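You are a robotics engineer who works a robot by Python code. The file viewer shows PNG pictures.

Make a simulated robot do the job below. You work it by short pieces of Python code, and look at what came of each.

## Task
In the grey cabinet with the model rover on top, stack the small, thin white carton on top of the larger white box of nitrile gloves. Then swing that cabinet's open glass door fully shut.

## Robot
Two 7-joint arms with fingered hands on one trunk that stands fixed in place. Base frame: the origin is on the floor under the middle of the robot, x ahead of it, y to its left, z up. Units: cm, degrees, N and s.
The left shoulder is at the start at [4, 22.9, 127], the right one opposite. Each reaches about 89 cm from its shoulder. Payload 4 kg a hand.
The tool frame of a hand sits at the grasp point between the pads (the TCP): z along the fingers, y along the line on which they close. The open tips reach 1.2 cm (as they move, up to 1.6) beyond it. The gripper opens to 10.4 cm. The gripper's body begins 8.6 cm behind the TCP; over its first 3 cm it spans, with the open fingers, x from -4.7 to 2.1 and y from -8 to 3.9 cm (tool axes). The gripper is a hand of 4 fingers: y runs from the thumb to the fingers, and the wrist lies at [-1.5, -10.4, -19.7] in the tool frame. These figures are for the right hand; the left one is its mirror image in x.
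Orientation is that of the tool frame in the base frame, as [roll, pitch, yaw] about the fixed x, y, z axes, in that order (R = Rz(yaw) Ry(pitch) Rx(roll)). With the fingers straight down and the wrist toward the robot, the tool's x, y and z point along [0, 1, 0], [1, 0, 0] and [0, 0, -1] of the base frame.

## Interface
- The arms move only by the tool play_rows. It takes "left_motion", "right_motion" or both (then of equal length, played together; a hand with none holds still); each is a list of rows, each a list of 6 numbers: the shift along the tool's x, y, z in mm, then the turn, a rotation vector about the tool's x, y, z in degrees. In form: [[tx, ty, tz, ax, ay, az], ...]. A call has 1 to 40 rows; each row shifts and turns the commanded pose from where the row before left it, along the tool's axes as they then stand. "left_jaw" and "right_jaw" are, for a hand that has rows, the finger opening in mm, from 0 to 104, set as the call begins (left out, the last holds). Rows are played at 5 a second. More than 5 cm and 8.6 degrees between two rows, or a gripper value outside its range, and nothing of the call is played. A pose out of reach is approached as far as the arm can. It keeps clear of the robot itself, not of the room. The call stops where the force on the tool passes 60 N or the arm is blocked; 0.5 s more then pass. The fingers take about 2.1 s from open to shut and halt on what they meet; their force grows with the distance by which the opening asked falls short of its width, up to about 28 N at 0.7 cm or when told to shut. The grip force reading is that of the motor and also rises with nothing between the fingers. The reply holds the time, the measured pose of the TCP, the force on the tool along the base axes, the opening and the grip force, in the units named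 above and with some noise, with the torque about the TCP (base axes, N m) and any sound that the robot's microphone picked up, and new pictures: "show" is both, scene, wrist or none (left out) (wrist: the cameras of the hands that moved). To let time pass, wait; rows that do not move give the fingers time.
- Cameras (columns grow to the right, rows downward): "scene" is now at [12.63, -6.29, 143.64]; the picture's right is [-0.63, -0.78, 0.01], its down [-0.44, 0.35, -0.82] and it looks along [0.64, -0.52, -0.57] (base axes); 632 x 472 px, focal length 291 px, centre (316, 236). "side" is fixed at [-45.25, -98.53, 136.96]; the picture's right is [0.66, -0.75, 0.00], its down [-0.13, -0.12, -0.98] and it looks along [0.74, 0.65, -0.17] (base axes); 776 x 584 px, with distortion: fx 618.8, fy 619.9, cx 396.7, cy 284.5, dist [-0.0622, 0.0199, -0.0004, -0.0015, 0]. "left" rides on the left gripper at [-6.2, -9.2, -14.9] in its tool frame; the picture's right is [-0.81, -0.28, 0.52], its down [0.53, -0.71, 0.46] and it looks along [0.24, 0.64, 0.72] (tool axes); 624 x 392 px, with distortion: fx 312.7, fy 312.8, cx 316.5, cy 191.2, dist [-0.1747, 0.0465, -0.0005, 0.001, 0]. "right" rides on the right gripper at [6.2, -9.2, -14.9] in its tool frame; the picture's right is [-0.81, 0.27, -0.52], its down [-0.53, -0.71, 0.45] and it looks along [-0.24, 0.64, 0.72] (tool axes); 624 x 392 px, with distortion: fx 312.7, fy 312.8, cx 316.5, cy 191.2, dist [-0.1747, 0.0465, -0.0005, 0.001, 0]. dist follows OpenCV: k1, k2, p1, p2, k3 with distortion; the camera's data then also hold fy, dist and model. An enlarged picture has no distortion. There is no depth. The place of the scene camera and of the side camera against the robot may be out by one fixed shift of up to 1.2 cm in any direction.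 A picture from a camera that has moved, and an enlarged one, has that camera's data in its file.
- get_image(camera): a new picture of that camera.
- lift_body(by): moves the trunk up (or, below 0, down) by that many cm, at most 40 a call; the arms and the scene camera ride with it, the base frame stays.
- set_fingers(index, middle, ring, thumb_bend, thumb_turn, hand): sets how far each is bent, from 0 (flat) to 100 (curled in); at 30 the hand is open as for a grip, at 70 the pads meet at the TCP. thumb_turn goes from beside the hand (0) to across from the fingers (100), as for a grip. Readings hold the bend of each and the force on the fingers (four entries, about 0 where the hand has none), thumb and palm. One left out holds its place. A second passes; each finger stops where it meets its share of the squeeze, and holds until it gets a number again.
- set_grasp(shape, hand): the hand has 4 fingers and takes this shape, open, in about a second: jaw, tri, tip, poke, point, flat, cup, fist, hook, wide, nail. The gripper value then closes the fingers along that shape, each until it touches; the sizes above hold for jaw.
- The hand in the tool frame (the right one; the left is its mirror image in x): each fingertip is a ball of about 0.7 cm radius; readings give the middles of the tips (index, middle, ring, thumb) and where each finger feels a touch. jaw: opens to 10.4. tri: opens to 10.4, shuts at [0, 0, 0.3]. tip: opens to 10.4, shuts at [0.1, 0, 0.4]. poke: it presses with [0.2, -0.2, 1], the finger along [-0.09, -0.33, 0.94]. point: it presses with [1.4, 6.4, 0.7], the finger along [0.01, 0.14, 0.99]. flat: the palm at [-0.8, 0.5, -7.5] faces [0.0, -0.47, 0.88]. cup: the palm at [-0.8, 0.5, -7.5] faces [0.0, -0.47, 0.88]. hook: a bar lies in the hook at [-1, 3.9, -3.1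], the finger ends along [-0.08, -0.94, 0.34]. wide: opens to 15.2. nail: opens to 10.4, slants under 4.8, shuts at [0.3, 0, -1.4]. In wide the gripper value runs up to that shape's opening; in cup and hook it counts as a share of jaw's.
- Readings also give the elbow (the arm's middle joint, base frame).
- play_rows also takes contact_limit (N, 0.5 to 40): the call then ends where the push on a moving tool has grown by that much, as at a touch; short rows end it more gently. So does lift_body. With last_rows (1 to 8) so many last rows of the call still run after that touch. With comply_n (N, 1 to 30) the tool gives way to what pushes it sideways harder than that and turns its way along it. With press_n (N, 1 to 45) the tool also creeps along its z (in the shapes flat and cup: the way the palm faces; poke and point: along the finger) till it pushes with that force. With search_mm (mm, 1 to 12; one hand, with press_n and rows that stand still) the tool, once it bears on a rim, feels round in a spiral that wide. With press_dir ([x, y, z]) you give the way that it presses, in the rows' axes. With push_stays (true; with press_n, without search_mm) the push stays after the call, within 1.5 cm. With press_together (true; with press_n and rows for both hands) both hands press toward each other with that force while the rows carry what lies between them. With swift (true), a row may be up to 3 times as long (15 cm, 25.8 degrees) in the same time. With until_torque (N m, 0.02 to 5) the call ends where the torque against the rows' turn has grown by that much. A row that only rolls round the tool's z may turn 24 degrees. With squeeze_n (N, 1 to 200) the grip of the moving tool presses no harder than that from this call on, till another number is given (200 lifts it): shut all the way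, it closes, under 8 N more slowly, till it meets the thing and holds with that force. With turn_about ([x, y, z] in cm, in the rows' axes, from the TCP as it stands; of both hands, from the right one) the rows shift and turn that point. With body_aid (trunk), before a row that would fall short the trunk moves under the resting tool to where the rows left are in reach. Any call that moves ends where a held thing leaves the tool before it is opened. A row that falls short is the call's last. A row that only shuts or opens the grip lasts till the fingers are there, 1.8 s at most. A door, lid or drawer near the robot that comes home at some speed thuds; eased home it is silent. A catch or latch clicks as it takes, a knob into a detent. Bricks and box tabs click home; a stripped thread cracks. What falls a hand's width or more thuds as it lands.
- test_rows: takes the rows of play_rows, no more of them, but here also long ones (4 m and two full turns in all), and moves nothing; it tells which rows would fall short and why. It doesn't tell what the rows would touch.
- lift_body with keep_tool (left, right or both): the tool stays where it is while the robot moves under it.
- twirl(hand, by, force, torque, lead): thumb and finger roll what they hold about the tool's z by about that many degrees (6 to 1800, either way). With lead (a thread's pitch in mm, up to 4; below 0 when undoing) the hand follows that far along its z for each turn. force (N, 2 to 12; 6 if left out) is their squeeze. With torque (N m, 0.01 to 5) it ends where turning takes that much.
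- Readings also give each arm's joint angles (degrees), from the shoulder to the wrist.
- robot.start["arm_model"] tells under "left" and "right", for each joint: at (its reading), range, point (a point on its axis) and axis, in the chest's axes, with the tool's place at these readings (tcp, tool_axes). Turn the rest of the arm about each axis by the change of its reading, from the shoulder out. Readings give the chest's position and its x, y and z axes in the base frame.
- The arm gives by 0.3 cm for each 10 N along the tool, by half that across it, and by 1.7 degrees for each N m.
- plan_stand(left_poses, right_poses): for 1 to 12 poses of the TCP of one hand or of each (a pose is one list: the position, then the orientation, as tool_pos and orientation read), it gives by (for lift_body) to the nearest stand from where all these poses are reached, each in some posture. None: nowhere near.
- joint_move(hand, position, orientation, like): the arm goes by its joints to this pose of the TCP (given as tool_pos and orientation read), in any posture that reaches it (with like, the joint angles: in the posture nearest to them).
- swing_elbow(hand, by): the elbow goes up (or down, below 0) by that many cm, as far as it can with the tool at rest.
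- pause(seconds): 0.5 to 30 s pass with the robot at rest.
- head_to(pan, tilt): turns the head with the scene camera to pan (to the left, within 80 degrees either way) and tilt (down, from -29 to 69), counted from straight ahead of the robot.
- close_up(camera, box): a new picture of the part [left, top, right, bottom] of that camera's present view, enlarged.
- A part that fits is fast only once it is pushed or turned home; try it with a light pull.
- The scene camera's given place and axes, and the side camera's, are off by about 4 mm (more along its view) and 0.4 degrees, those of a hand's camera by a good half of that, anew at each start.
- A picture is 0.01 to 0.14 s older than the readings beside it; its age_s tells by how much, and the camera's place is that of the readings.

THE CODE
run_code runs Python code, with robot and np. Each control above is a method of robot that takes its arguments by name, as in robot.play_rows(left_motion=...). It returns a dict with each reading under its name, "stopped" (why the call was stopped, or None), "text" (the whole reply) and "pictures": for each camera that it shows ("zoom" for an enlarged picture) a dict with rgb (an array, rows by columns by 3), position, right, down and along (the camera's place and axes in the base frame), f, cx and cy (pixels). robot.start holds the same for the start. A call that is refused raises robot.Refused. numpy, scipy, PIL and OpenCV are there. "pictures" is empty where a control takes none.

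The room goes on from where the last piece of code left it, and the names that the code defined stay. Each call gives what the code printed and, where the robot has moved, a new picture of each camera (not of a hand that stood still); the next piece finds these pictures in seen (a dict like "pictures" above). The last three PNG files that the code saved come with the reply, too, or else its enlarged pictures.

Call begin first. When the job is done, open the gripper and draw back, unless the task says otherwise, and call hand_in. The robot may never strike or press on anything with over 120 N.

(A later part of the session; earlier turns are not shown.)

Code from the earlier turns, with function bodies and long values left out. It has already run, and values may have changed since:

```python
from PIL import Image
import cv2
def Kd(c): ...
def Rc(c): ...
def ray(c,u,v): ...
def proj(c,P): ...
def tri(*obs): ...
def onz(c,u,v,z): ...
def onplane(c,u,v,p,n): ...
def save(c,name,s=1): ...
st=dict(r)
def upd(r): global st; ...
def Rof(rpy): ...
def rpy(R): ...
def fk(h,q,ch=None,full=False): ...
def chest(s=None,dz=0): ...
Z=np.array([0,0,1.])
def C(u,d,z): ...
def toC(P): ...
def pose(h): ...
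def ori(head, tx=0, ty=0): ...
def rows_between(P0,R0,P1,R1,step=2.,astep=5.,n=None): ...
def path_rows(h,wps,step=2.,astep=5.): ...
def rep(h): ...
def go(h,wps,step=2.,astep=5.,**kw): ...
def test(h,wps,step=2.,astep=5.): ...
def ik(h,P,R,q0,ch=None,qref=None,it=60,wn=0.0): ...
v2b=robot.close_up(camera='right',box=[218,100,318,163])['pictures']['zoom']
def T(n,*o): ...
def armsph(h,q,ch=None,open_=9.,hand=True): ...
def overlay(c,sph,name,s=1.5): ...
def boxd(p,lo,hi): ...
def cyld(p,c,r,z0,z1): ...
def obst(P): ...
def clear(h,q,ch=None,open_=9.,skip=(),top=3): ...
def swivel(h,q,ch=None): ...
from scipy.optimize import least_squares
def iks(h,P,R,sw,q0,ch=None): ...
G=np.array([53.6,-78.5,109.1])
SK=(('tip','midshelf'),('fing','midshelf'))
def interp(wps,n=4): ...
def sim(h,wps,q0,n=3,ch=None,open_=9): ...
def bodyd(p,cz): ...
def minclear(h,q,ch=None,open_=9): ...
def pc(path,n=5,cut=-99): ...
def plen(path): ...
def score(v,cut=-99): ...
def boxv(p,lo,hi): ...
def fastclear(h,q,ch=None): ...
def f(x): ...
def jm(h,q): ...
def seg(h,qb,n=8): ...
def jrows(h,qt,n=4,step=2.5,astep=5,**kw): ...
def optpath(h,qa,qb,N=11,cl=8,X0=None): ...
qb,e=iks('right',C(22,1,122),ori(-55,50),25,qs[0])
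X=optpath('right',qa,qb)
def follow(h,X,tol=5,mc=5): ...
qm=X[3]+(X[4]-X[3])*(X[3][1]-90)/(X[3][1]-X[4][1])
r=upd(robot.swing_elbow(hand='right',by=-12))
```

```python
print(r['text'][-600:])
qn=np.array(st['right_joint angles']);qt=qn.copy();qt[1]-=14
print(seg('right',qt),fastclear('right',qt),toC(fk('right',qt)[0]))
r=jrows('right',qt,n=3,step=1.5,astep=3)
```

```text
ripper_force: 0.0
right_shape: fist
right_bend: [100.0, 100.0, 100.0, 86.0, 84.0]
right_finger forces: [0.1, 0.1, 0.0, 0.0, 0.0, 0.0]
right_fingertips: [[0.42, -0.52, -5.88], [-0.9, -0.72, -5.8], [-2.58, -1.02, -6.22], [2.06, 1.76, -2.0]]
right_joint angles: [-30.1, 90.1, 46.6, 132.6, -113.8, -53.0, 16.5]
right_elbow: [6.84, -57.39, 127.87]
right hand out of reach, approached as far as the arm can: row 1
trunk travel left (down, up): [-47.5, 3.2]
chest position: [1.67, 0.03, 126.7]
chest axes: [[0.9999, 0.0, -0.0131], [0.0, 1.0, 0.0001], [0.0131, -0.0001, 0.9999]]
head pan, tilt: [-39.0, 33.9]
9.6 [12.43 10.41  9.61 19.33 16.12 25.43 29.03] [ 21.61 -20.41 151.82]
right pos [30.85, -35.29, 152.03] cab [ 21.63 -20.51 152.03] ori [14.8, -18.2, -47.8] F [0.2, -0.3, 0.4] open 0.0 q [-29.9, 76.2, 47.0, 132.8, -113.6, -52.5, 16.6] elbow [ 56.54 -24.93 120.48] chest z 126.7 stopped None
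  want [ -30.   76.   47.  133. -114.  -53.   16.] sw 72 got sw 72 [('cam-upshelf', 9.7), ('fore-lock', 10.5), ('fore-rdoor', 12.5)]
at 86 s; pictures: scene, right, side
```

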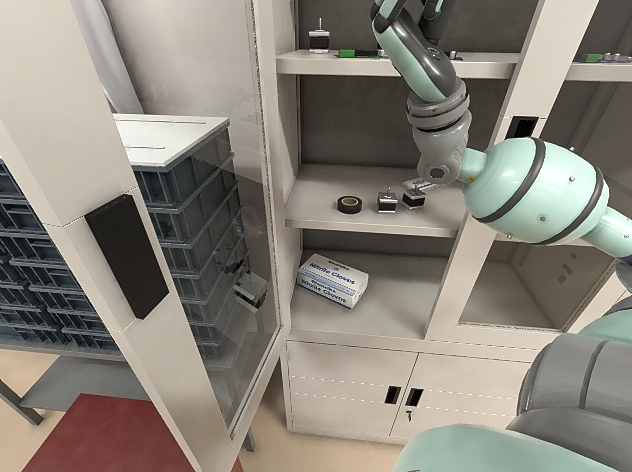

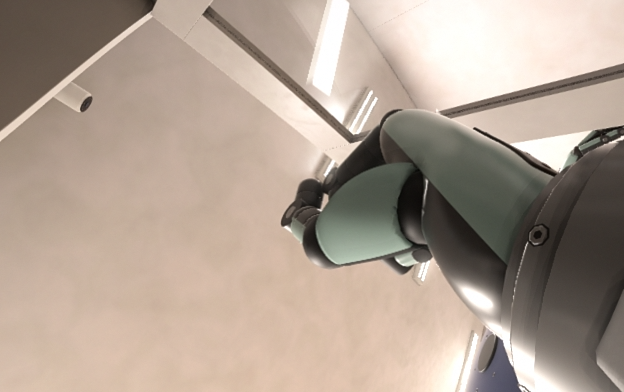

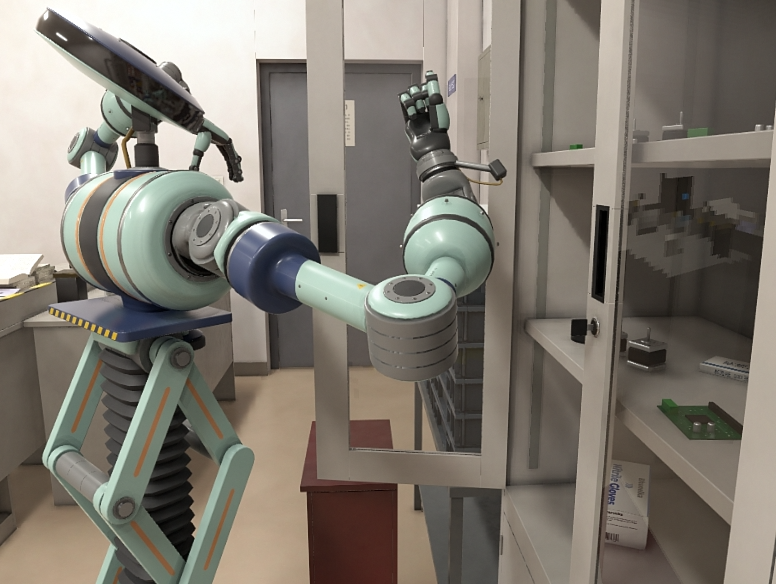

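```python
X=optpath('right',np.array(st['right_joint angles']),qb,N=8)
follow('right',X[1:6],tol=6)
```

```text
[ -30.   76.   47.  133. -114.  -52.   17.] sw 72 [ 21.58 -20.63 152.09] [  4.4  -56.84 120.42] [('cam-upshelf', 9.7)] [25.22 28.89]
[ -26.   71.   38.  134. -111.  -54.   18.] sw 71 [ 22.57 -17.7  148.53] [  3.47 -56.01 117.1 ] [('fore-lock', 10.2)] [27.97 29.63]
[ -23.   65.   29.  135. -108.  -57.   20.] sw 69 [ 23.51 -14.93 144.78] [  2.93 -54.79 113.7 ] [('fore-lock', 11.2)] [30.66 29.74]
[ -19.   60.   20.  136. -104.  -59.   21.] sw 65 [ 24.35 -12.29 140.89] [  2.86 -53.16 110.28] [('fore-lock', 12.5)] [33.06 28.33]
[-15.  54.  13. 137. -98. -62.  23.] sw 60 [ 25.03  -9.78 136.88] [  3.37 -51.14 106.93] [('tip-upshelf', 11.9)] [35.23 26.6 ]
[-10.  48.   7. 137. -91. -67.  24.] sw 54 [ 25.46  -7.39 132.8 ] [  4.56 -48.78 103.82] [('tip-upshelf', 9.3)] [36.79 24.94]
[ -4.  42.   3. 137. -83. -72.  25.] sw 47 [ 25.59  -5.04 128.8 ] [  6.57 -46.22 101.2 ] [('tip-upshelf', 7.9)] [35.93 23.53]
[  3.  38.   2. 137. -70. -78.  26.] sw 40 [ 25.4   -2.28 125.49] [  9.71 -43.93  99.57] [('tip-upshelf', 7.9)] [34.8  22.93]
[ 11.  34.   5. 137. -53. -84.  27.] sw 33 [ 24.65   0.41 123.55] [ 13.64 -42.35  99.26] [('fing-upshelf', 7.8)] [33.48 23.36]
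[ 17.  31.  12. 140. -28. -93.  29.] sw 25 [ 21.87   1.02 121.65] [ 16.94 -41.03  99.5 ] [('fing-upshelf', 9.1)] [31.83 23.57]
right pos [32.23, -37.93, 148.51] cab [ 22.52 -17.67 148.51] ori [17.1, -8.6, -44.5] F [-0.2, -0.2, 0.4] open 0.0 q [-33.2, 73.7, 41.5, 134.1, -109.5, -58.8, 16.1] elbow [ 56.97 -26.   119.58] chest z 126.95 stopped None
   want [ -26.   71.   38.  134. -111.  -54.   18.] sw 71 got 75 dE 2.0 [('fore-lock', 10.1), ('cam-upshelf', 10.7), ('cam-rdoor', 12.9)]
right pos [33.43, -40.81, 144.85] cab [ 23.71 -14.79 144.85] ori [20.9, 1.9, -40.3] F [0.2, 0.7, 0.5] open 0.0 q [-36.6, 72.4, 37.9, 135.5, -103.2, -64.7, 16.8] elbow [ 57.79 -26.79 118.45] chest z 126.62 stopped None
   want [ -23.   65.   29.  135. -108.  -57.   20.] sw 69 got 78 dE 4.9 [('fore-lock', 10.9), ('cam-rdoor', 13.6), ('fore-rdoor', 14.1)]
right pos [34.81, -42.82, 141.02] cab [ 24.15 -12.39 141.02] ori [28.6, 11.7, -34.2] F [-0.4, 0.4, -0.6] open 0.0 q [-35.2, 74.9, 27.4, 136.6, -96.5, -76.1, 17.1] elbow [ 57.09 -26.21 118.97] chest z 126.64 stopped None
   want [ -19.   60.   20.  136. -104.  -59.   21.] sw 65 got 83 dE 9.3 [('fore-lock', 11.3), ('tip-upshelf', 14.6), ('fore-rdoor', 14.6)]
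halt
at 90 s; pictures: scene, right, side
```

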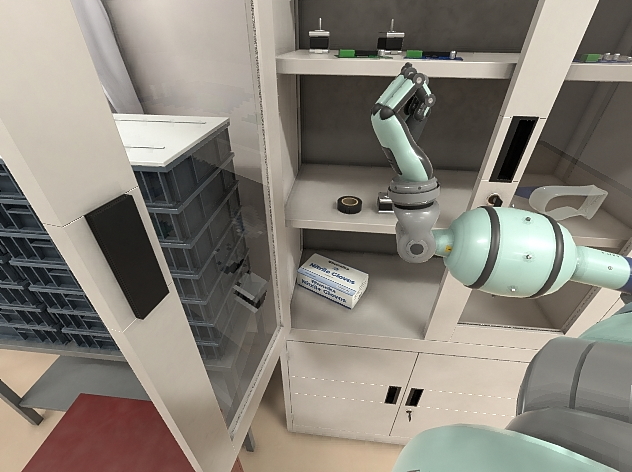

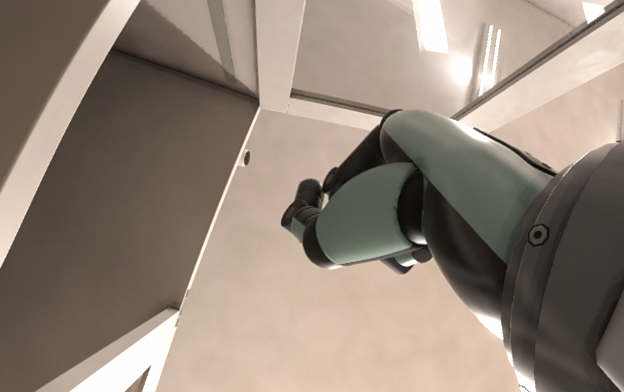

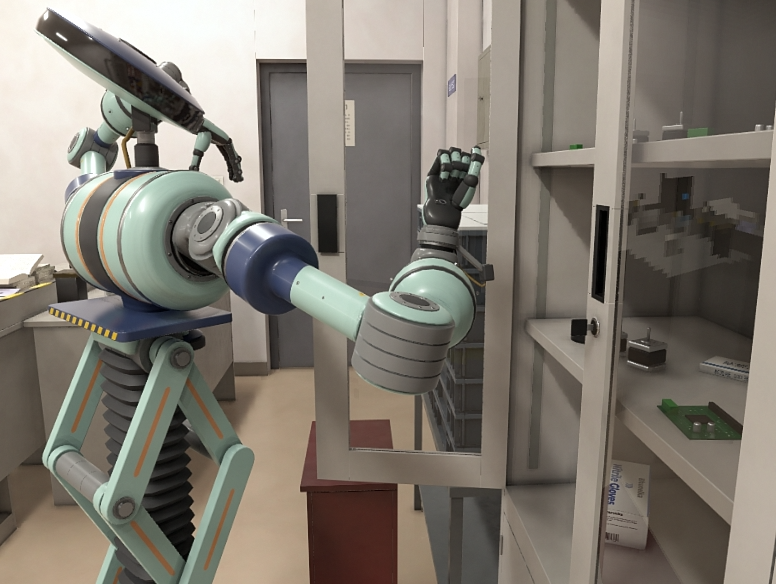

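```python
def swing(by,h='right'):
    r=upd(robot.swing_elbow(hand=h,by=by));q=st[h+'_joint angles']
    print('swing',by,'q',q,'sw',round(swivel(h,q)),'E',st[h+'_elbow'],clear(h,q),[l for l in r['text'].split('\n') if 'reach' in l]);return r
r=swing(-12)
```

```text
swing -12 q [-17.0, 58.9, 19.3, 136.5, -103.5, -57.8, 20.8] sw 64 E [1.57, -52.94, 109.52] [('fore-lock', 12.7), ('tip-upshelf', 14.5), ('fing-upshelf', 14.9)] []
at 92 s; pictures: scene, side
```

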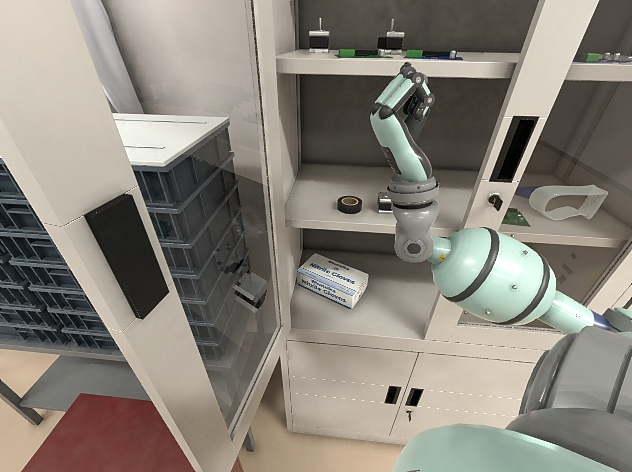

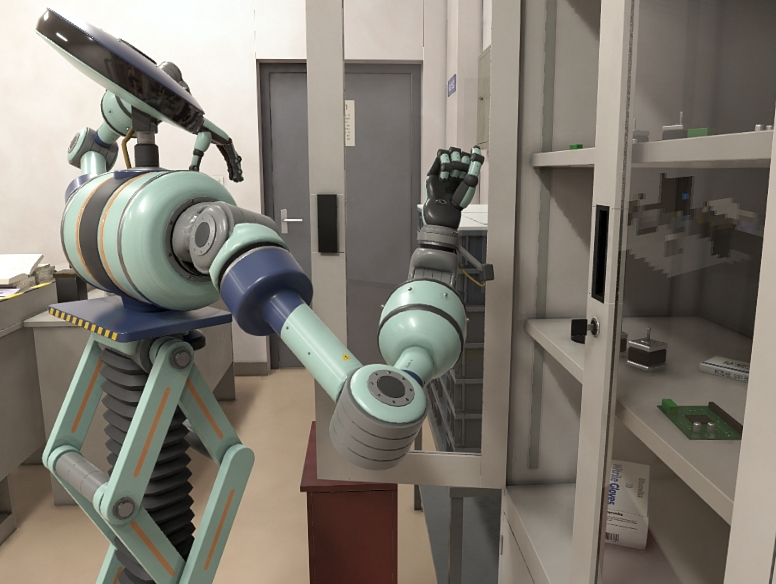

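```python
def follow2(h,X,mc=5):
    for q in X:
        r=go(h,[fk(h,q)],2.,4.)
        qn=np.array(st[h+'_joint angles']);c=clear(h,qn)
        dz=fk(h,q,None,True)[2][3][2]-fk(h,qn,None,True)[2][3][2]
        print('   want',q.round(0),'sw',round(swivel(h,q)),'got',round(swivel(h,qn)),'dz',round(dz,1),c)
        if r['stopped'] or c[0][1]<mc or np.linalg.norm(pose(h)[0]-fk(h,q)[0])>2: print('halt');return False
        if dz<-1.5: swing(float(dz*1.2),h)
    return True
follow2('right',X[4:])
```

```text
right pos [35.98, -45.34, 136.81] cab [ 25.11  -9.78 136.81] ori [39.2, 19.4, -25.9] F [-0.6, 0.2, -0.4] open 0.0 q [-14.9, 53.7, 13.9, 136.5, -98.8, -61.6, 23.8] elbow [ 53.24 -29.67 106.9 ] chest z 126.6 stopped None
   want [-15.  54.  13. 137. -98. -62.  23.] sw 60 got 60 dz 0.1 [('tip-upshelf', 11.9), ('fing-upshelf', 12.8), ('tip-rdoor', 13.8)]
right pos [37.25, -47.34, 132.8] cab [ 25.63  -7.47 132.8 ] ori [55.0, 24.9, -15.7] F [-0.3, 0.3, -0.4] open 0.0 q [-9.3, 46.7, 7.1, 136.9, -91.9, -65.4, 23.9] elbow [ 50.44 -30.88 103.  ] chest z 126.71 stopped None
   want [-10.  48.   7. 137. -91. -67.  24.] sw 54 got 52 dz 0.7 [('tip-upshelf', 9.2), ('fing-upshelf', 10.7), ('tip-rdoor', 12.7)]
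right pos [39.12, -49.21, 128.65] cab [ 25.63  -4.82 128.65] ori [72.7, 26.6, -3.3] F [-0.3, 0.0, 0.8] open 0.0 q [-4.2, 40.0, 3.9, 136.9, -83.0, -68.7, 25.0] elbow [ 47.09 -31.82 100.12] chest z 126.71 stopped None
   want [ -4.  42.   3. 137. -83. -72.  25.] sw 47 got 44 dz 0.9 [('tip-upshelf', 7.8), ('fing-upshelf', 9.3), ('tip-rdoor', 12.4)]
right pos [41.06, -50.88, 125.54] cab [ 25.43  -2.27 125.54] ori [92.8, 22.8, 9.0] F [0.7, -0.4, -0.8] open 0.0 q [3.2, 32.9, 3.6, 136.9, -70.9, -73.2, 24.2] elbow [ 42.04 -31.42  98.06] chest z 126.75 stopped None
   want [  3.  38.   2. 137. -70. -78.  26.] sw 40 got 35 dz 1.5 [('tip-upshelf', 7.7), ('fing-upshelf', 8.4), ('cam-door', 11.7)]
right pos [43.57, -51.98, 123.69] cab [ 24.44   0.28 123.69] ori [112.0, 14.0, 21.1] F [-0.4, -0.6, 0.0] open 0.0 q [12.2, 26.6, 7.7, 137.1, -53.9, -78.4, 21.6] elbow [ 36.38 -30.47  97.35] chest z 126.75 stopped None
   want [ 11.  34.   5. 137. -53. -84.  27.] sw 33 got 24 dz 2.0 [('fing-upshelf', 7.7), ('tip-upshelf', 8.4), ('cam-door', 9.9)]
right pos [46.0, -50.96, 121.61] cab [ 22.     1.28 121.61] ori [130.2, -0.1, 35.3] F [-0.3, -0.2, -0.9] open 0.0 q [20.0, 21.4, 15.8, 139.5, -30.1, -87.1, 19.9] elbow [ 31.57 -29.18  97.91] chest z 126.71 stopped None
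   want [ 17.  31.  12. 140. -28. -93.  29.] sw 25 got 14 dz 1.8 [('fing-upshelf', 9.0), ('palm-upshelf', 9.8), ('tip-m1', 10.0)]
at 101 s; pictures: scene, right, side
```

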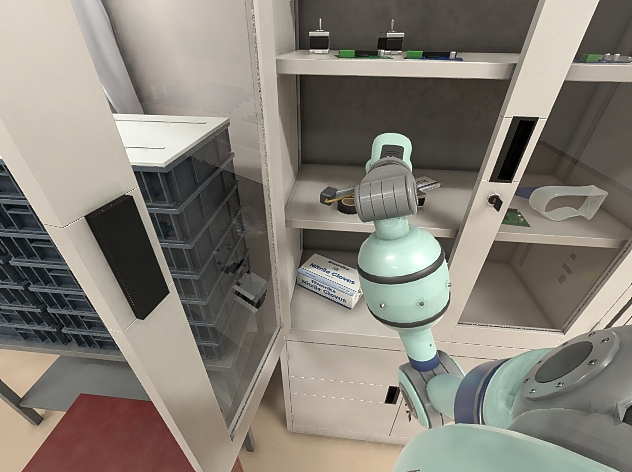

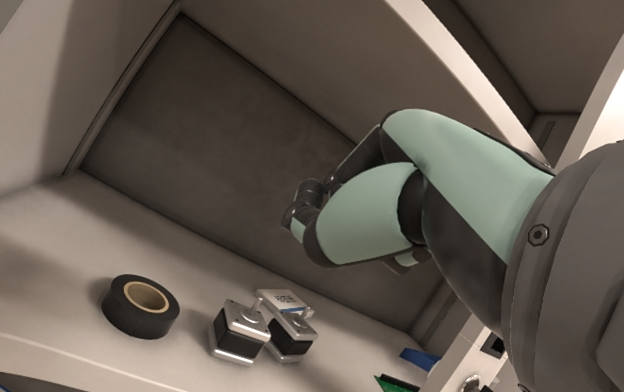

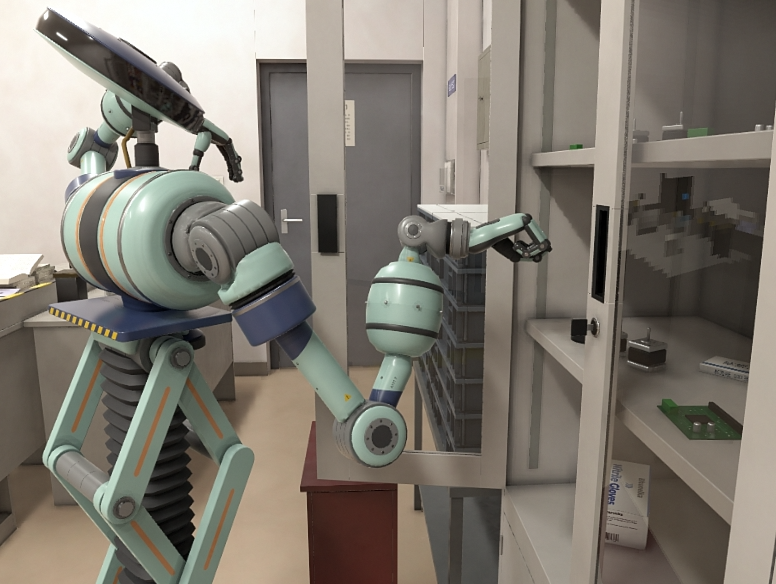

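```python
def simn(h,wps,q0=None,n=3,ch=None,open_=9,top=3):
    q0=np.array(st[h+'_joint angles']) if q0 is None else q0
    P,R=fk(h,q0,ch);qs=[]
    L=interp([(P,R,0)]+[(np.array(a,float),b,0) for a,b in wps],n*4)
    for i,(P,R,_) in enumerate(L):
        q0,e=ik(h,P,R,q0,ch,it=20)
        if i%4==3:
            qs.append(q0);print(toC(P).round(1),'sw',round(swivel(h,q0,ch)),q0.round(0),round(e,2),clear(h,q0,ch,open_,SK,top))
    return qs
WIN=[(C(24,12,123),ori(-55,45)),(C(31,24,122),ori(-65,40)),(C(35,26,117.5),ori(-85,24,3)),(G+Z*4,ori(-97.4,9,5)),(G+Z*2,ori(-97.4,0,5))]
qs=simn('right',WIN,open_=11)
print(test('right',WIN))
```

```text
[ 22.6   4.9 122.1] sw 13 [ 23.  24.  18. 133. -26. -85.  20.] 0.0 [('tip-m1', 7.5), ('palm-upshelf', 8.0), ('fing-upshelf', 8.1)]
[ 23.3   8.4 122.6] sw 13 [ 27.  26.  20. 126. -23. -83.  19.] 0.0 [('tip-m1', 5.7), ('palm-upshelf', 7.3), ('fing-upshelf', 7.7)]
[ 24.  12. 123.] sw 12 [ 30.  28.  21. 119. -20. -81.  19.] 0.0 [('tip-m1', 3.9), ('fing-m1', 6.0), ('palm-upshelf', 6.3)]
[ 26.3  16.  122.7] sw 11 [ 34.  30.  22. 110. -21. -78.  20.] 0.0 [('tip-m1', 3.4), ('fing-m1', 4.9), ('flange-upshelf', 5.6)]
[ 28.7  20.  122.3] sw 10 [ 38.  33.  22. 100. -22. -74.  22.] 0.0 [('tip-m2', 5.1), ('flange-upshelf', 5.2), ('wrist-upshelf', 5.4)]
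[ 31.  24. 122.] sw 9 [ 43.  35.  22.  89. -23. -70.  24.] 0.0 [('wrist-upshelf', 4.0), ('flange-upshelf', 5.1), ('tip-m2', 5.9)]
[ 32.3  24.7 120.5] sw 6 [ 47.  35.  21.  83. -28. -74.  27.] 0.0 [('wrist-upshelf', 3.7), ('tip-m2', 5.2), ('flange-upshelf', 5.3)]
[ 33.7  25.3 119. ] sw 4 [ 51.  35.  21.  76. -32. -77.  31.] 0.0 [('wrist-upshelf', 3.4), ('tip-m2', 4.9), ('flange-upshelf', 5.5)]
[ 35.   26.  117.5] sw 1 [ 56.  35.  20.  67. -36. -79.  36.] 0.0 [('wrist-upshelf', 3.1), ('tip-m2', 4.9), ('fing-m2', 5.7)]
[ 35.4  26.  116. ] sw -1 [ 59.  35.  21.  62. -37. -82.  39.] 0.0 [('wrist-upshelf', 3.1), ('tip-m2', 4.7), ('fing-m2', 5.3)]
[ 35.7  26.1 114.6] sw -4 [ 62.  36.  22.  56. -38. -83.  42.] 0.0 [('wrist-upshelf', 3.3), ('tip-m2', 4.8), ('fing-m2', 5.0)]
[ 36.1  26.1 113.1] sw -7 [ 66.  37.  22.  49. -39. -84.  46.] 0.0 [('wrist-upshelf', 3.5), ('fing-m2', 4.9), ('tip-m2', 5.0)]
[ 36.1  26.1 112.4] sw -8 [ 68.  37.  23.  46. -39. -84.  46.] 0.0 [('wrist-upshelf', 3.6), ('fing-m2', 4.9), ('tip-m2', 5.0)]
[ 36.1  26.1 111.8] sw -10 [ 70.  38.  24.  42. -38. -84.  46.] 0.0 [('wrist-upshelf', 3.7), ('fing-m2', 4.8), ('tip-m2', 5.0)]
[ 36.1  26.1 111.1] sw -12 [ 72.  39.  24.  38. -37. -84.  47.] 0.0 [('wrist-upshelf', 3.8), ('fing-m2', 4.8), ('tip-m2', 4.9)]
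every row is in reach
right fingertips at the last pose, as now bent (base frame): [[53.7, -78.0, 117.0], [52.4, -77.6, 116.9], [50.8, -77.1, 117.2], [55.2, -80.5, 113.4]]
at 101 s; pictures: scene, side
```

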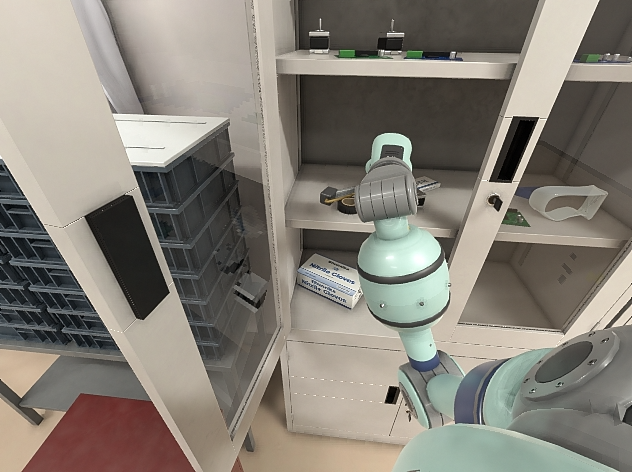

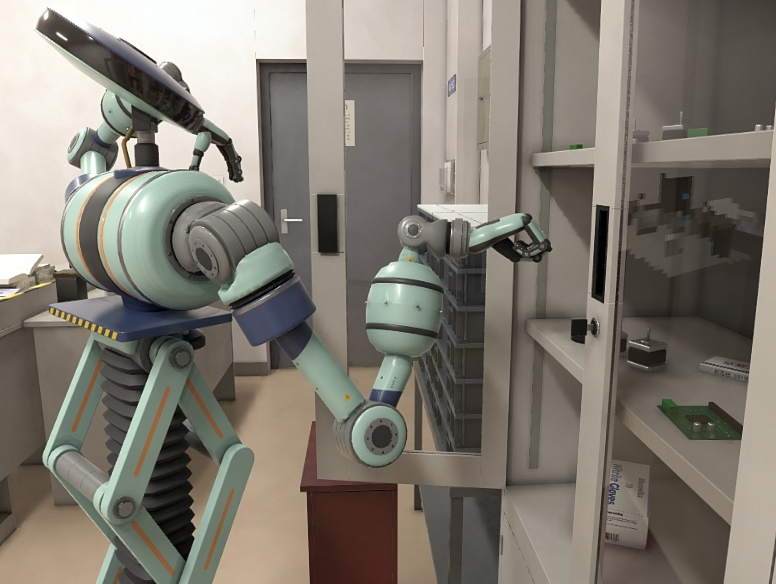

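```python
def goc(wps,h='right',step=1.,astep=2.5,cl=10,**kw):
    for wp in wps:
        r=go(h,[wp],step,astep,contact_limit=cl,**kw);q=st[h+'_joint angles']
        c=clear(h,q,None,max(st[h+'_opening'],1),SK);print('   sw',round(swivel(h,q)),c)
        if r['stopped'] or c[0][1]<1.5: print('HALT');return False
    return True
goc([(C(24,12,122.5),ori(-55,45)),(C(28,19,121.5),ori(-62,42))])
v3=robot.get_image(camera='right')['pictures']['right']
```

```text
right pos [52.14, -59.88, 122.56] cab [ 23.96  11.93 122.56] ori [134.9, 0.1, 34.7] F [0.0, -1.1, -0.2] open 0.0 q [30.1, 27.8, 20.7, 118.8, -20.7, -80.7, 19.5] elbow [ 31.6  -23.88 102.37] chest z 126.71 stopped None
   sw 12 [('tip-m1', 6.6), ('palm-upshelf', 6.7), ('fing-m1', 7.3)]
right pos [54.45, -67.71, 121.44] cab [ 27.87  19.1  121.44] ori [138.1, -0.2, 28.3] F [0.4, 0.4, -0.2] open 0.0 q [35.9, 31.8, 21.7, 102.1, -22.8, -75.0, 22.9] elbow [ 31.71 -21.28 105.39] chest z 126.69 stopped None
   sw 11 [('flange-upshelf', 6.0), ('wrist-upshelf', 6.6), ('palm-upshelf', 7.0)]
at 110 s; pictures: scene, right, side
```

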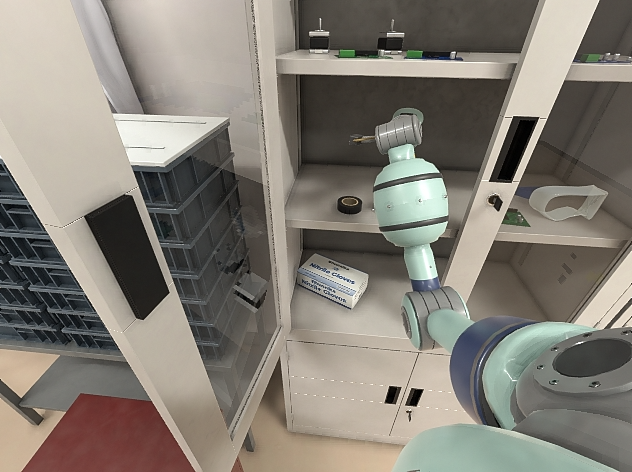

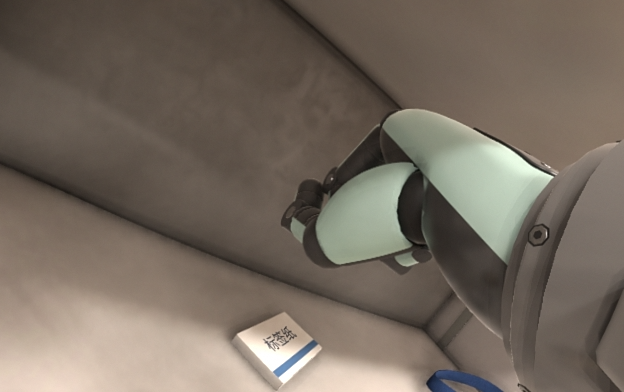

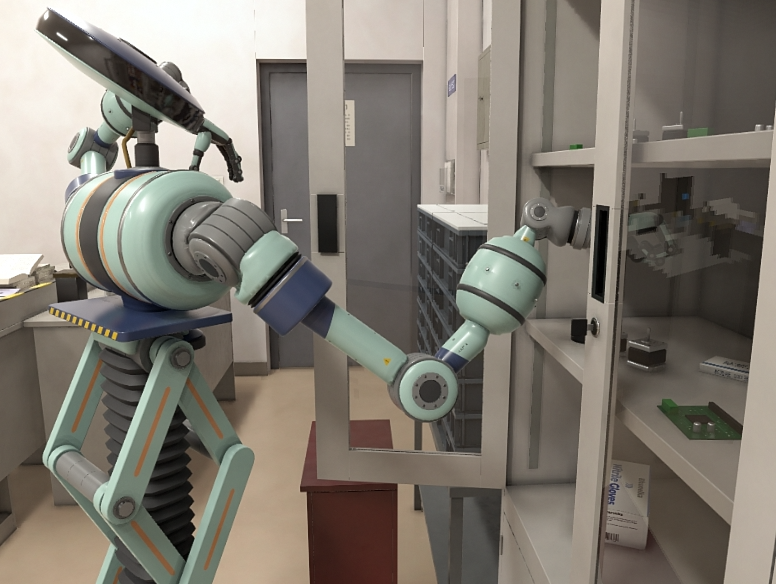

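```python
v3a=robot.close_up(camera='right',box=[210,300,350,392])['pictures']['zoom']
goc([(C(32,24,120),ori(-70,34)),(C(35,26,117),ori(-85,24,3))])
v4=robot.get_image(camera='right')['pictures']['right']
pp=proj(v4,[[53,-78.5,109]])[0];print(pp)
b=[int(pp[0]-90),int(pp[1]-60),int(pp[0]+90),min(392,int(pp[1]+60))]
v4a=robot.close_up(camera='right',box=b)['pictures']['zoom']
```

```text
right pos [55.15, -74.08, 120.26] cab [ 31.88  24.1  120.26] ori [145.8, 0.1, 19.9] F [-0.1, 0.3, 0.1] open 0.0 q [46.2, 34.6, 20.8, 84.0, -27.5, -75.2, 25.5] elbow [ 30.72 -18.01 109.52] chest z 126.69 stopped None
   sw 7 [('wrist-upshelf', 3.7), ('flange-upshelf', 5.4), ('palm-upshelf', 7.0)]
right pos [54.05, -77.76, 116.9] cab [ 35.26  25.92 116.9 ] ori [156.0, -2.6, 6.1] F [-0.7, 0.1, 0.7] open 0.0 q [55.3, 35.4, 21.0, 67.4, -35.9, -79.0, 35.7] elbow [ 29.37 -16.36 113.36] chest z 126.69 stopped None
   sw 1 [('wrist-upshelf', 3.6), ('fore-m1', 5.8), ('flange-upshelf', 6.4)]
[270.38 319.33]
at 116 s; pictures: scene, right, side, 109_zoom.png, 113_zoom.png
```

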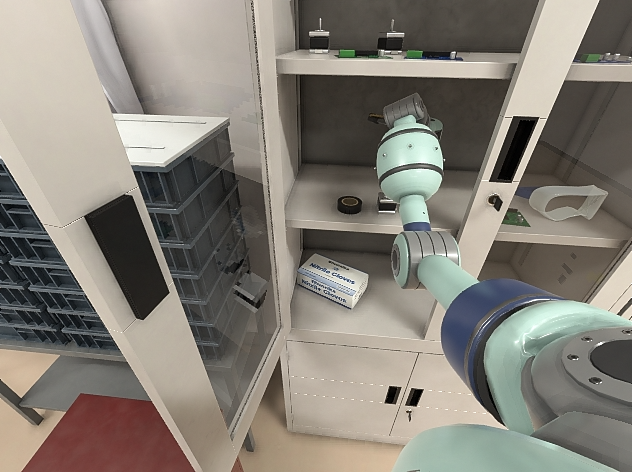

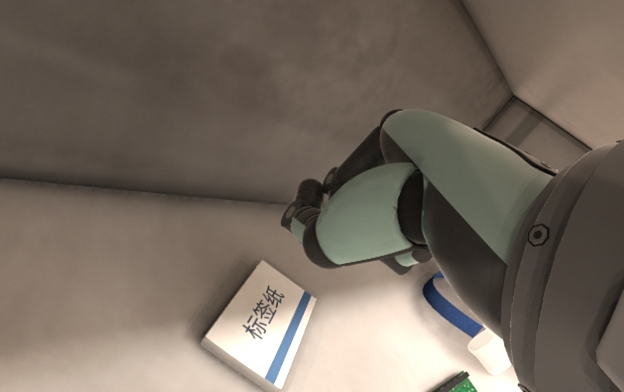

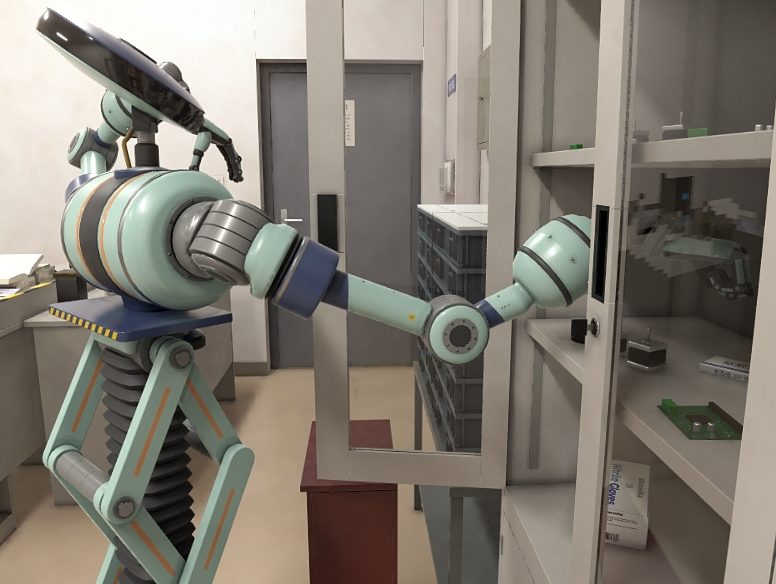

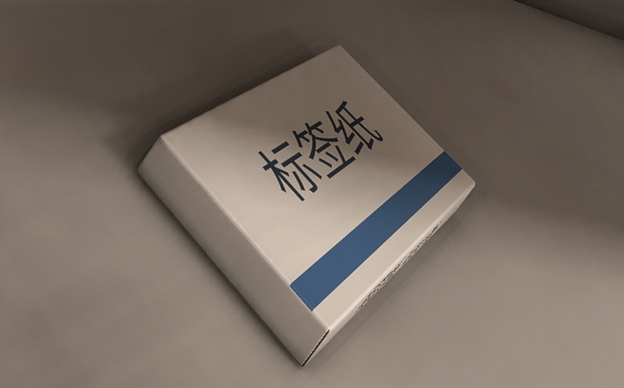

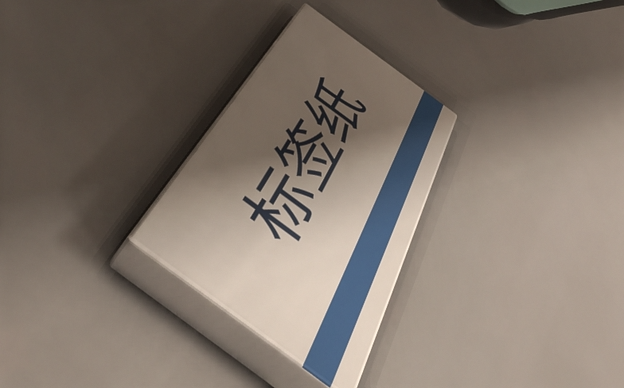

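```python
def boxpts(p):
    x,y,z,a,L,W,H=p;a=np.radians(a);e=np.array([np.cos(a),np.sin(a),0]);n=np.array([-np.sin(a),np.cos(a),0]);c=np.array([x,y,z])
    d={'FR':c+e*L/2-n*W/2,'BR':c+e*L/2+n*W/2,'BL':c-e*L/2+n*W/2,'FL':c-e*L/2-n*W/2}
    d.update({k+'b':v-Z*H for k,v in list(d.items())});return d
obs=[(v2b,'FR',484,235),(v2b,'BR',338,97),(v2b,'BL',143,152),(v2b,'FL',309,316),(v2b,'FLb',289,346),(v2b,'BLb',124,183),
(v3a,'FR',476,182),(v3a,'BR',338,44),(v3a,'BL',161,135),(v3a,'FL',329,331),(v3a,'FLb',302,367),(v3a,'BLb',138,170),
(v4a,'FR',458,115),(v4a,'BR',305,1),(v4a,'BL',128,237),(v4a,'BLb',109,265),(v4,'FL',281,389)]
def res(p):
    d=boxpts(p);out=[]
    for c,k,u,v in obs:
        o,r=ray(c,u,v);e=d[k]-o;out+=list((e-r*(e@r))*25/np.linalg.norm(e))
    return np.array(out)
s=least_squares(res,[53,-78.5,109,-97,9.2,5.9,1.2]);CB=s.x;print(CB,np.abs(s.fun).max(),np.sqrt((s.fun**2).mean()))
for k in ('FR','BR','BL','FL','BLb'): T(k,*[(c,u,v) for c,kk,u,v in obs if kk==k])
```

```text
[ 53.05 -79.14 108.69 -97.78   9.46   5.96   1.1 ] 0.02735475420931353 0.01221751362569352
FR [ 49.46 -83.35 108.77] cab [ 42.46  26.63 108.77] [0.03 0.01 0.03]
BR [ 55.38 -84.24 108.68] cab [ 38.9   31.44 108.68] [0.02 0.01 0.01]
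BL [ 56.64 -74.91 108.65] cab [ 31.41  25.74 108.65] [0.04 0.02 0.02]
FL [ 50.73 -74.07 108.66] cab [ 34.99  20.97 108.66] [0.03 0.01 0.02]
BLb [ 56.61 -74.85 107.61] cab [ 31.38  25.67 107.61] [0.03 0.01 0.02]
at 116 s; pictures: none, as the robot has not moved
```

```python
RG=ori(-97.8,0.7,3.5);G=np.array([53.35,-79.18,108.7])
qs=simn('right',[(G+Z*4.5,ori(-97.8,9,3.5)),(G+Z*2.3,RG),(G,RG)],open_=12,n=2)
print(test('right',[(G+Z*4.5,ori(-97.8,9,3.5)),(G+Z*2.3,RG),(G,RG)]))
r=upd(robot.set_grasp(shape='wide',hand='right'));print(r['right_fingertips'],r['right_opening'])
goc([(G+Z*4.5,ori(-97.8,9,3.5)),(G+Z*2.3,RG)],right_jaw=118)
print(st['right_fingertips'],st['right_opening'])
```

```text
[ 36.   26.2 115.1] sw -3 [ 61.  36.  21.  58. -38. -82.  41.] 0.0 [('wrist-upshelf', 3.4), ('tip-m2', 4.5), ('fing-m2', 4.9)]
[ 36.8  26.4 113.2] sw -7 [ 69.  38.  21.  45. -41. -84.  47.] 0.0 [('wrist-upshelf', 3.3), ('tip-m2', 5.0), ('fing-m2', 5.1)]
[ 36.8  26.4 112.1] sw -10 [ 71.  38.  22.  40. -40. -83.  47.] 0.0 [('wrist-upshelf', 3.6), ('fing-m2', 5.0), ('tip-m2', 5.0)]
[ 36.8  26.4 111. ] sw -12 [ 74.  40.  23.  34. -39. -83.  48.] 0.0 [('wrist-upshelf', 3.9), ('fore-rdoor', 4.8), ('fing-m2', 4.9)]
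[ 36.8  26.4 109.8] sw -12 [ 73.  40.  24.  34. -38. -82.  48.] 0.0 [('fore-rdoor', 4.8), ('fing-m2', 4.8), ('tip-m2', 5.0)]
[ 36.8  26.4 108.7] sw -11 [ 71.  39.  24.  35. -38. -81.  48.] 0.0 [('fore-rdoor', 4.8), ('fing-m2', 4.8), ('tip-m2', 5.0)]
every row is in reach
right fingertips at the last pose, as now bent (base frame): [[53.6, -78.6, 114.4], [52.3, -78.2, 114.3], [50.7, -77.7, 114.6], [55.1, -81.1, 110.8]]
[[0.71, 7.97, -1.32], [-1.1, 7.6, -0.96], [-2.68, 7.49, -1.21], [0.25, -8.02, -1.29]] 12.67
right pos [53.47, -79.18, 113.18] cab [ 36.67  26.52 113.18] ori [171.0, -3.7, -7.5] F [-1.8, 0.6, -0.2] open 11.91 q [69.2, 37.7, 21.0, 43.8, -40.9, -83.3, 47.6] elbow [ 28.95 -14.35 120.  ] chest z 126.69 stopped None
   sw -7 [('wrist-upshelf', 3.3), ('tip-m2', 5.2), ('fing-m2', 5.3)]
right pos [53.28, -79.26, 110.96] cab [ 36.86  26.44 110.96] ori [179.6, -3.2, -8.1] F [-0.5, 0.3, -0.3] open 11.91 q [75.5, 40.0, 22.4, 32.1, -39.1, -82.4, 48.1] elbow [ 30.04 -14.23 122.94] chest z 126.69 stopped None
   sw -12 [('wrist-upshelf', 3.9), ('fore-rdoor', 4.9), ('fing-m2', 5.0)]
[[0.6, 6.51, -0.1], [-1.09, 6.61, -0.04], [-2.67, 6.75, -0.36], [-0.02, -6.71, -0.21]] 11.91
at 121 s; pictures: scene, right, side
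```

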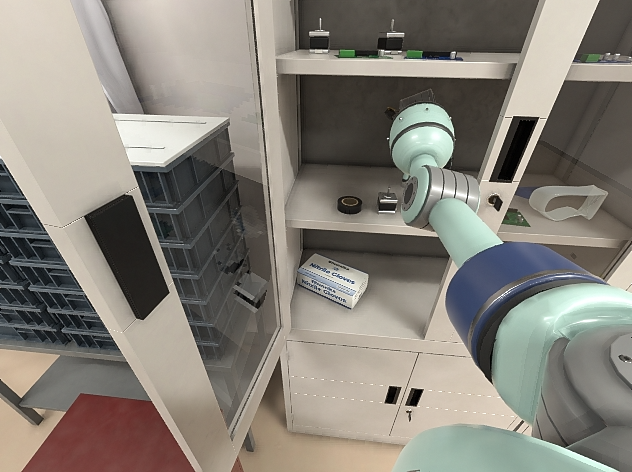

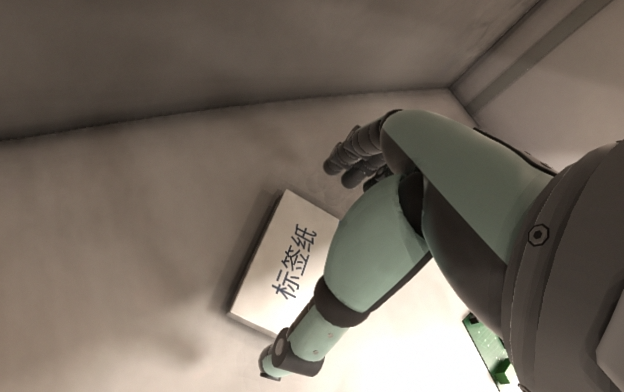

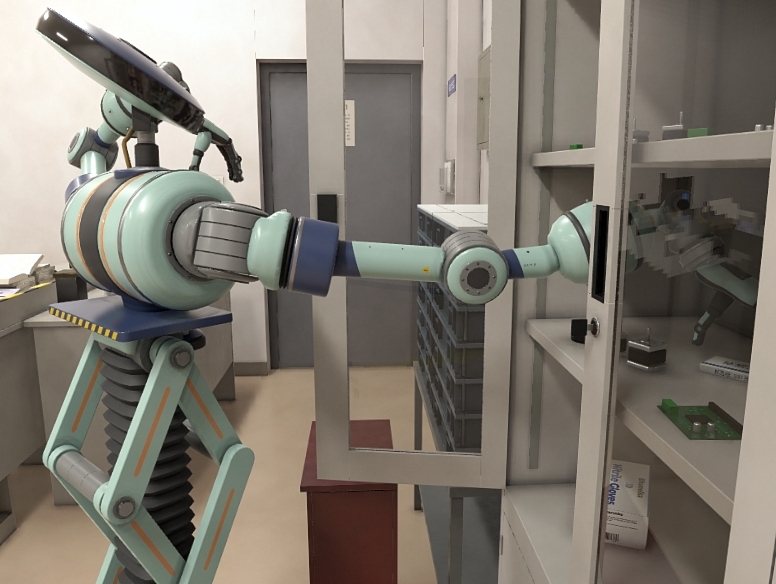

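```python
def tips(h='right'):
    P,R=pose(h);return np.array(st[h+'_fingertips'])@R.T+P
def mark(c,pts,name,s=1.5,col=(255,0,0)):
    im=cv2.resize(c['rgb'],None,fx=s,fy=s,interpolation=cv2.INTER_CUBIC)
    for p in proj(c,pts): 
        if np.abs(p).max()<5000: cv2.circle(im,(int((p[0]+.5)*s),int((p[1]+.5)*s)),3,col,1)
    Image.fromarray(im).save(name)
r=upd(robot.play_rows(right_motion=[[0]*6]*3,right_jaw=108))
print(st['right_fingertips'],st['right_opening']);print(tips())
pts=list(boxpts(CB).values())+list(tips())
mark(robot.close_up(camera='right',box=[150,120,450,392])['pictures']['zoom'],pts,'a.png')
mark(robot.close_up(camera='side',box=[660,290,780,390])['pictures']['zoom'],pts,'b.png',1.2)
```

```text
[[0.67, 5.55, 0.29], [-1.04, 6.15, 0.27], [-2.74, 6.18, -0.13], [-0.04, -6.11, -0.01]] 10.7
[[ 53.16 -84.84 110.76]
 [ 51.39 -85.2  110.69]
 [ 49.68 -84.98 110.99]
 [ 54.09 -73.2  110.91]]
Traceback (most recent call last):
  File "code38", line 13, in <module>
    mark(robot.close_up(camera='side',box=[660,290,780,390])['pictures']['zoom'],pts,'b.png',1.2)
         ~~~~~~~~~~~~~~^^^^^^^^^^^^^^^^^^^^^^^^^^^^^^^^^^^^^
Refused: 780 is not a number from 0 to 776
at 122 s; pictures: scene, right, side, a.png
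```

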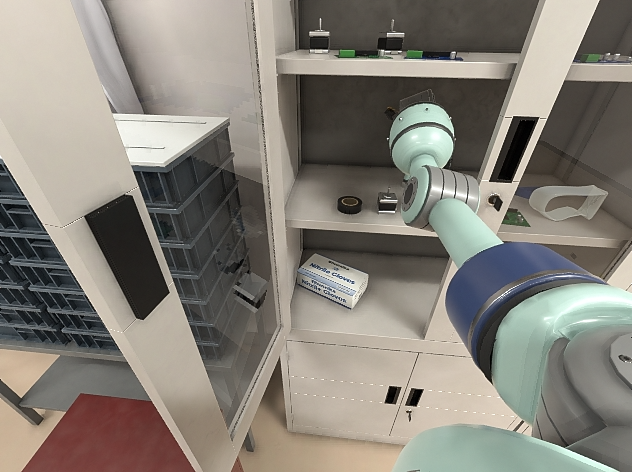

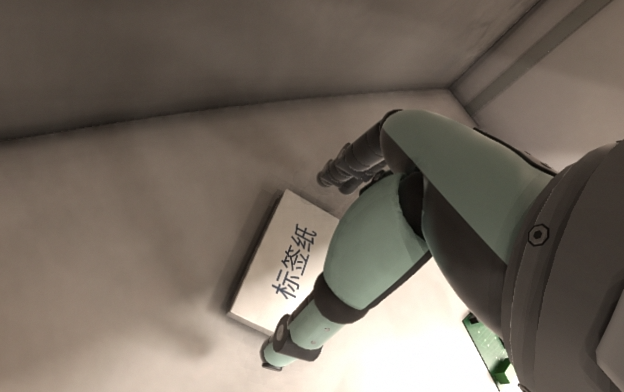

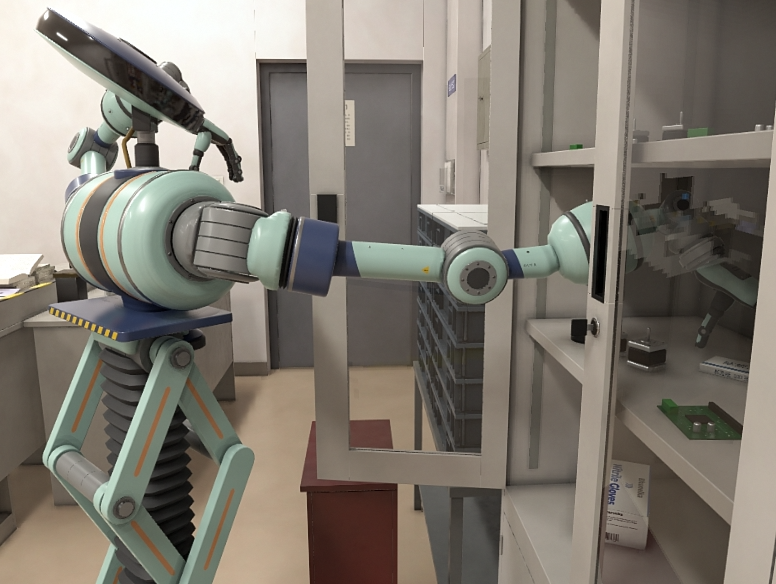

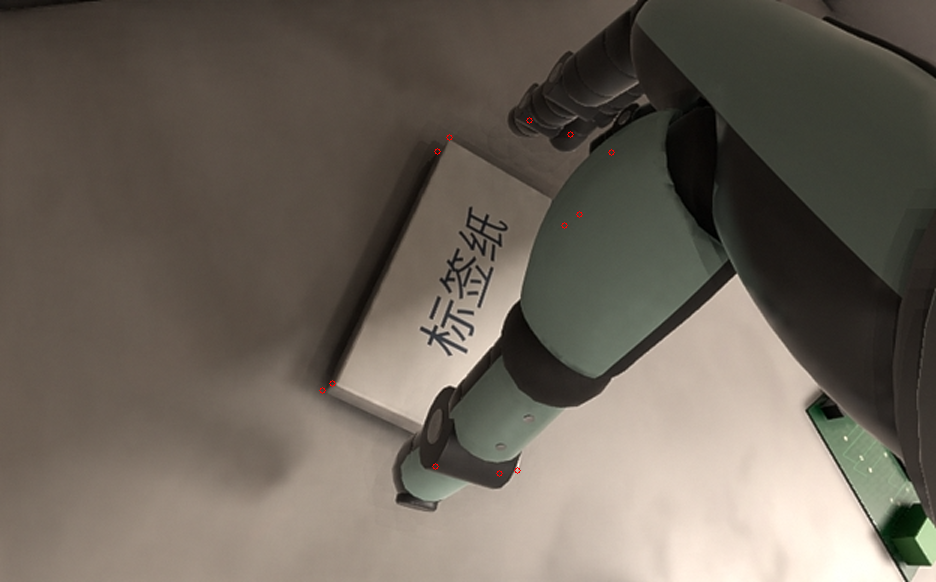

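```python
RG=ori(-97.8,1.2,3.5)
r=upd(robot.play_rows(right_motion=[[0]*6]*3,right_jaw=114))
print(st['right_fingertips'],st['right_opening'])
r=go('right',[(G+[0,-.05,0.8],RG)],0.4,2,contact_limit=4)
print(tips())
r=go('right',[(G+[0,-.05,-0.9],RG)],0.15,2,contact_limit=3)
print(tips(),st['right_finger forces']);print(r['text'])
pts=list(boxpts(CB).values())+list(tips())
mark(robot.close_up(camera='right',box=[150,120,450,392])['pictures']['zoom'],pts,'a.png')
mark(robot.close_up(camera='side',box=[660,300,776,390])['pictures']['zoom'],pts,'b.png',1.2)
```

```text
[[0.59, 6.16, 0.22], [-1.07, 6.4, 0.08], [-2.75, 6.47, -0.22], [-0.04, -6.39, -0.12]] 10.99
right pos [53.57, -79.16, 109.63] cab [ 36.59  26.57 109.63] ori [179.3, -3.5, -7.5] F [0.7, -0.6, 0.6] open 10.99 q [72.8, 39.6, 23.4, 34.0, -38.1, -81.7, 48.1] elbow [ 30.09 -13.97 121.9 ] chest z 126.69 stopped None
[[ 53.36 -85.35 109.52]
 [ 51.68 -85.37 109.56]
 [ 49.99 -85.21 109.76]
 [ 54.39 -72.76 109.59]]
right pos [53.19, -79.15, 108.28] cab [ 36.85  26.3  108.28] ori [178.4, -3.6, -7.5] F [0.0, -0.6, 1.1] open 11.04 q [69.8, 39.2, 24.1, 35.9, -37.6, -80.9, 48.7] elbow [ 30.08 -14.38 120.3 ] chest z 126.69 stopped stopped in row 12 (right hand): the force on the tool changed by as much as was asked; the commanded pose now lies on the row's line, as far along as the tool got
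[[ 52.97 -85.34 108.27]
 [ 51.29 -85.35 108.31]
 [ 49.6  -85.19 108.51]
 [ 54.02 -72.76 108.14]] [0.1, 0.2, 0.1, 0.0, 1.1, 0.0]
time_s: 131.5
left_tool_pos: [31.56, 22.01, 135.29]
left_orientation: [-179.9, -0.1, 90.1]
left_force: [0.0, -0.1, 0.4]
left_wrist_torque: [0.0, 0.0, -0.03]
left_opening: 10.33
left_gripper_force: 0.2
left_shape: jaw
left_bend: [30.0, 30.0, 30.0, 30.0, 97.0]
left_finger forces: [0.1, 0.0, 0.0, 0.0, 0.0, 0.0]
left_fingertips: [[-0.64, 5.77, 0.31], [1.01, 5.94, 0.45], [2.86, 5.99, -0.07], [-0.02, -5.91, 0.2]]
left_joint angles: [139.4, 61.7, -75.0, 132.5, -68.4, 104.6, -105.8]
left_elbow: [15.76, 51.82, 141.63]
right_tool_pos: [53.19, -79.15, 108.28]
right_orientation: [178.4, -3.6, -7.5]
right_force: [0.0, -0.6, 1.1]
right_wrist_torque: [0.05, -0.01, -0.02]
right_opening: 11.04
right_gripper_force: 0.1
right_shape: wide
right_bend: [28.0, 27.0, 27.0, 38.0, 97.0]
right_finger forces: [0.1, 0.2, 0.1, 0.0, 1.1, 0.0]
right_fingertips: [[0.59, 6.16, 0.22], [-1.07, 6.4, 0.08], [-2.75, 6.47, -0.22], [-0.02, -6.45, -0.04]]
right_touch: [-, -, -, [0.0, -6.51, 0.59]]
right_joint angles: [69.8, 39.2, 24.1, 35.9, -37.6, -80.9, 48.7]
right_elbow: [29.21, -45.6, 120.3]
right joints allow a turn about the tool's z of: [0.0, -80.0]
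trunk travel left (down, up): [-47.2, 3.5]
chest position: [1.77, -0.01, 126.69]
chest axes: [[0.9999, 0.0, -0.0134], [0.0, 1.0, -0.0002], [0.0134, 0.0002, 0.9999]]
head pan, tilt: [-39.0, 33.9]
stopped in row 12 (right hand): the force on the tool changed by as much as was asked; the commanded pose now lies on the row's line, as far along as the tool got
at 132 s; pictures: scene, right, side, a.png, b.png
```

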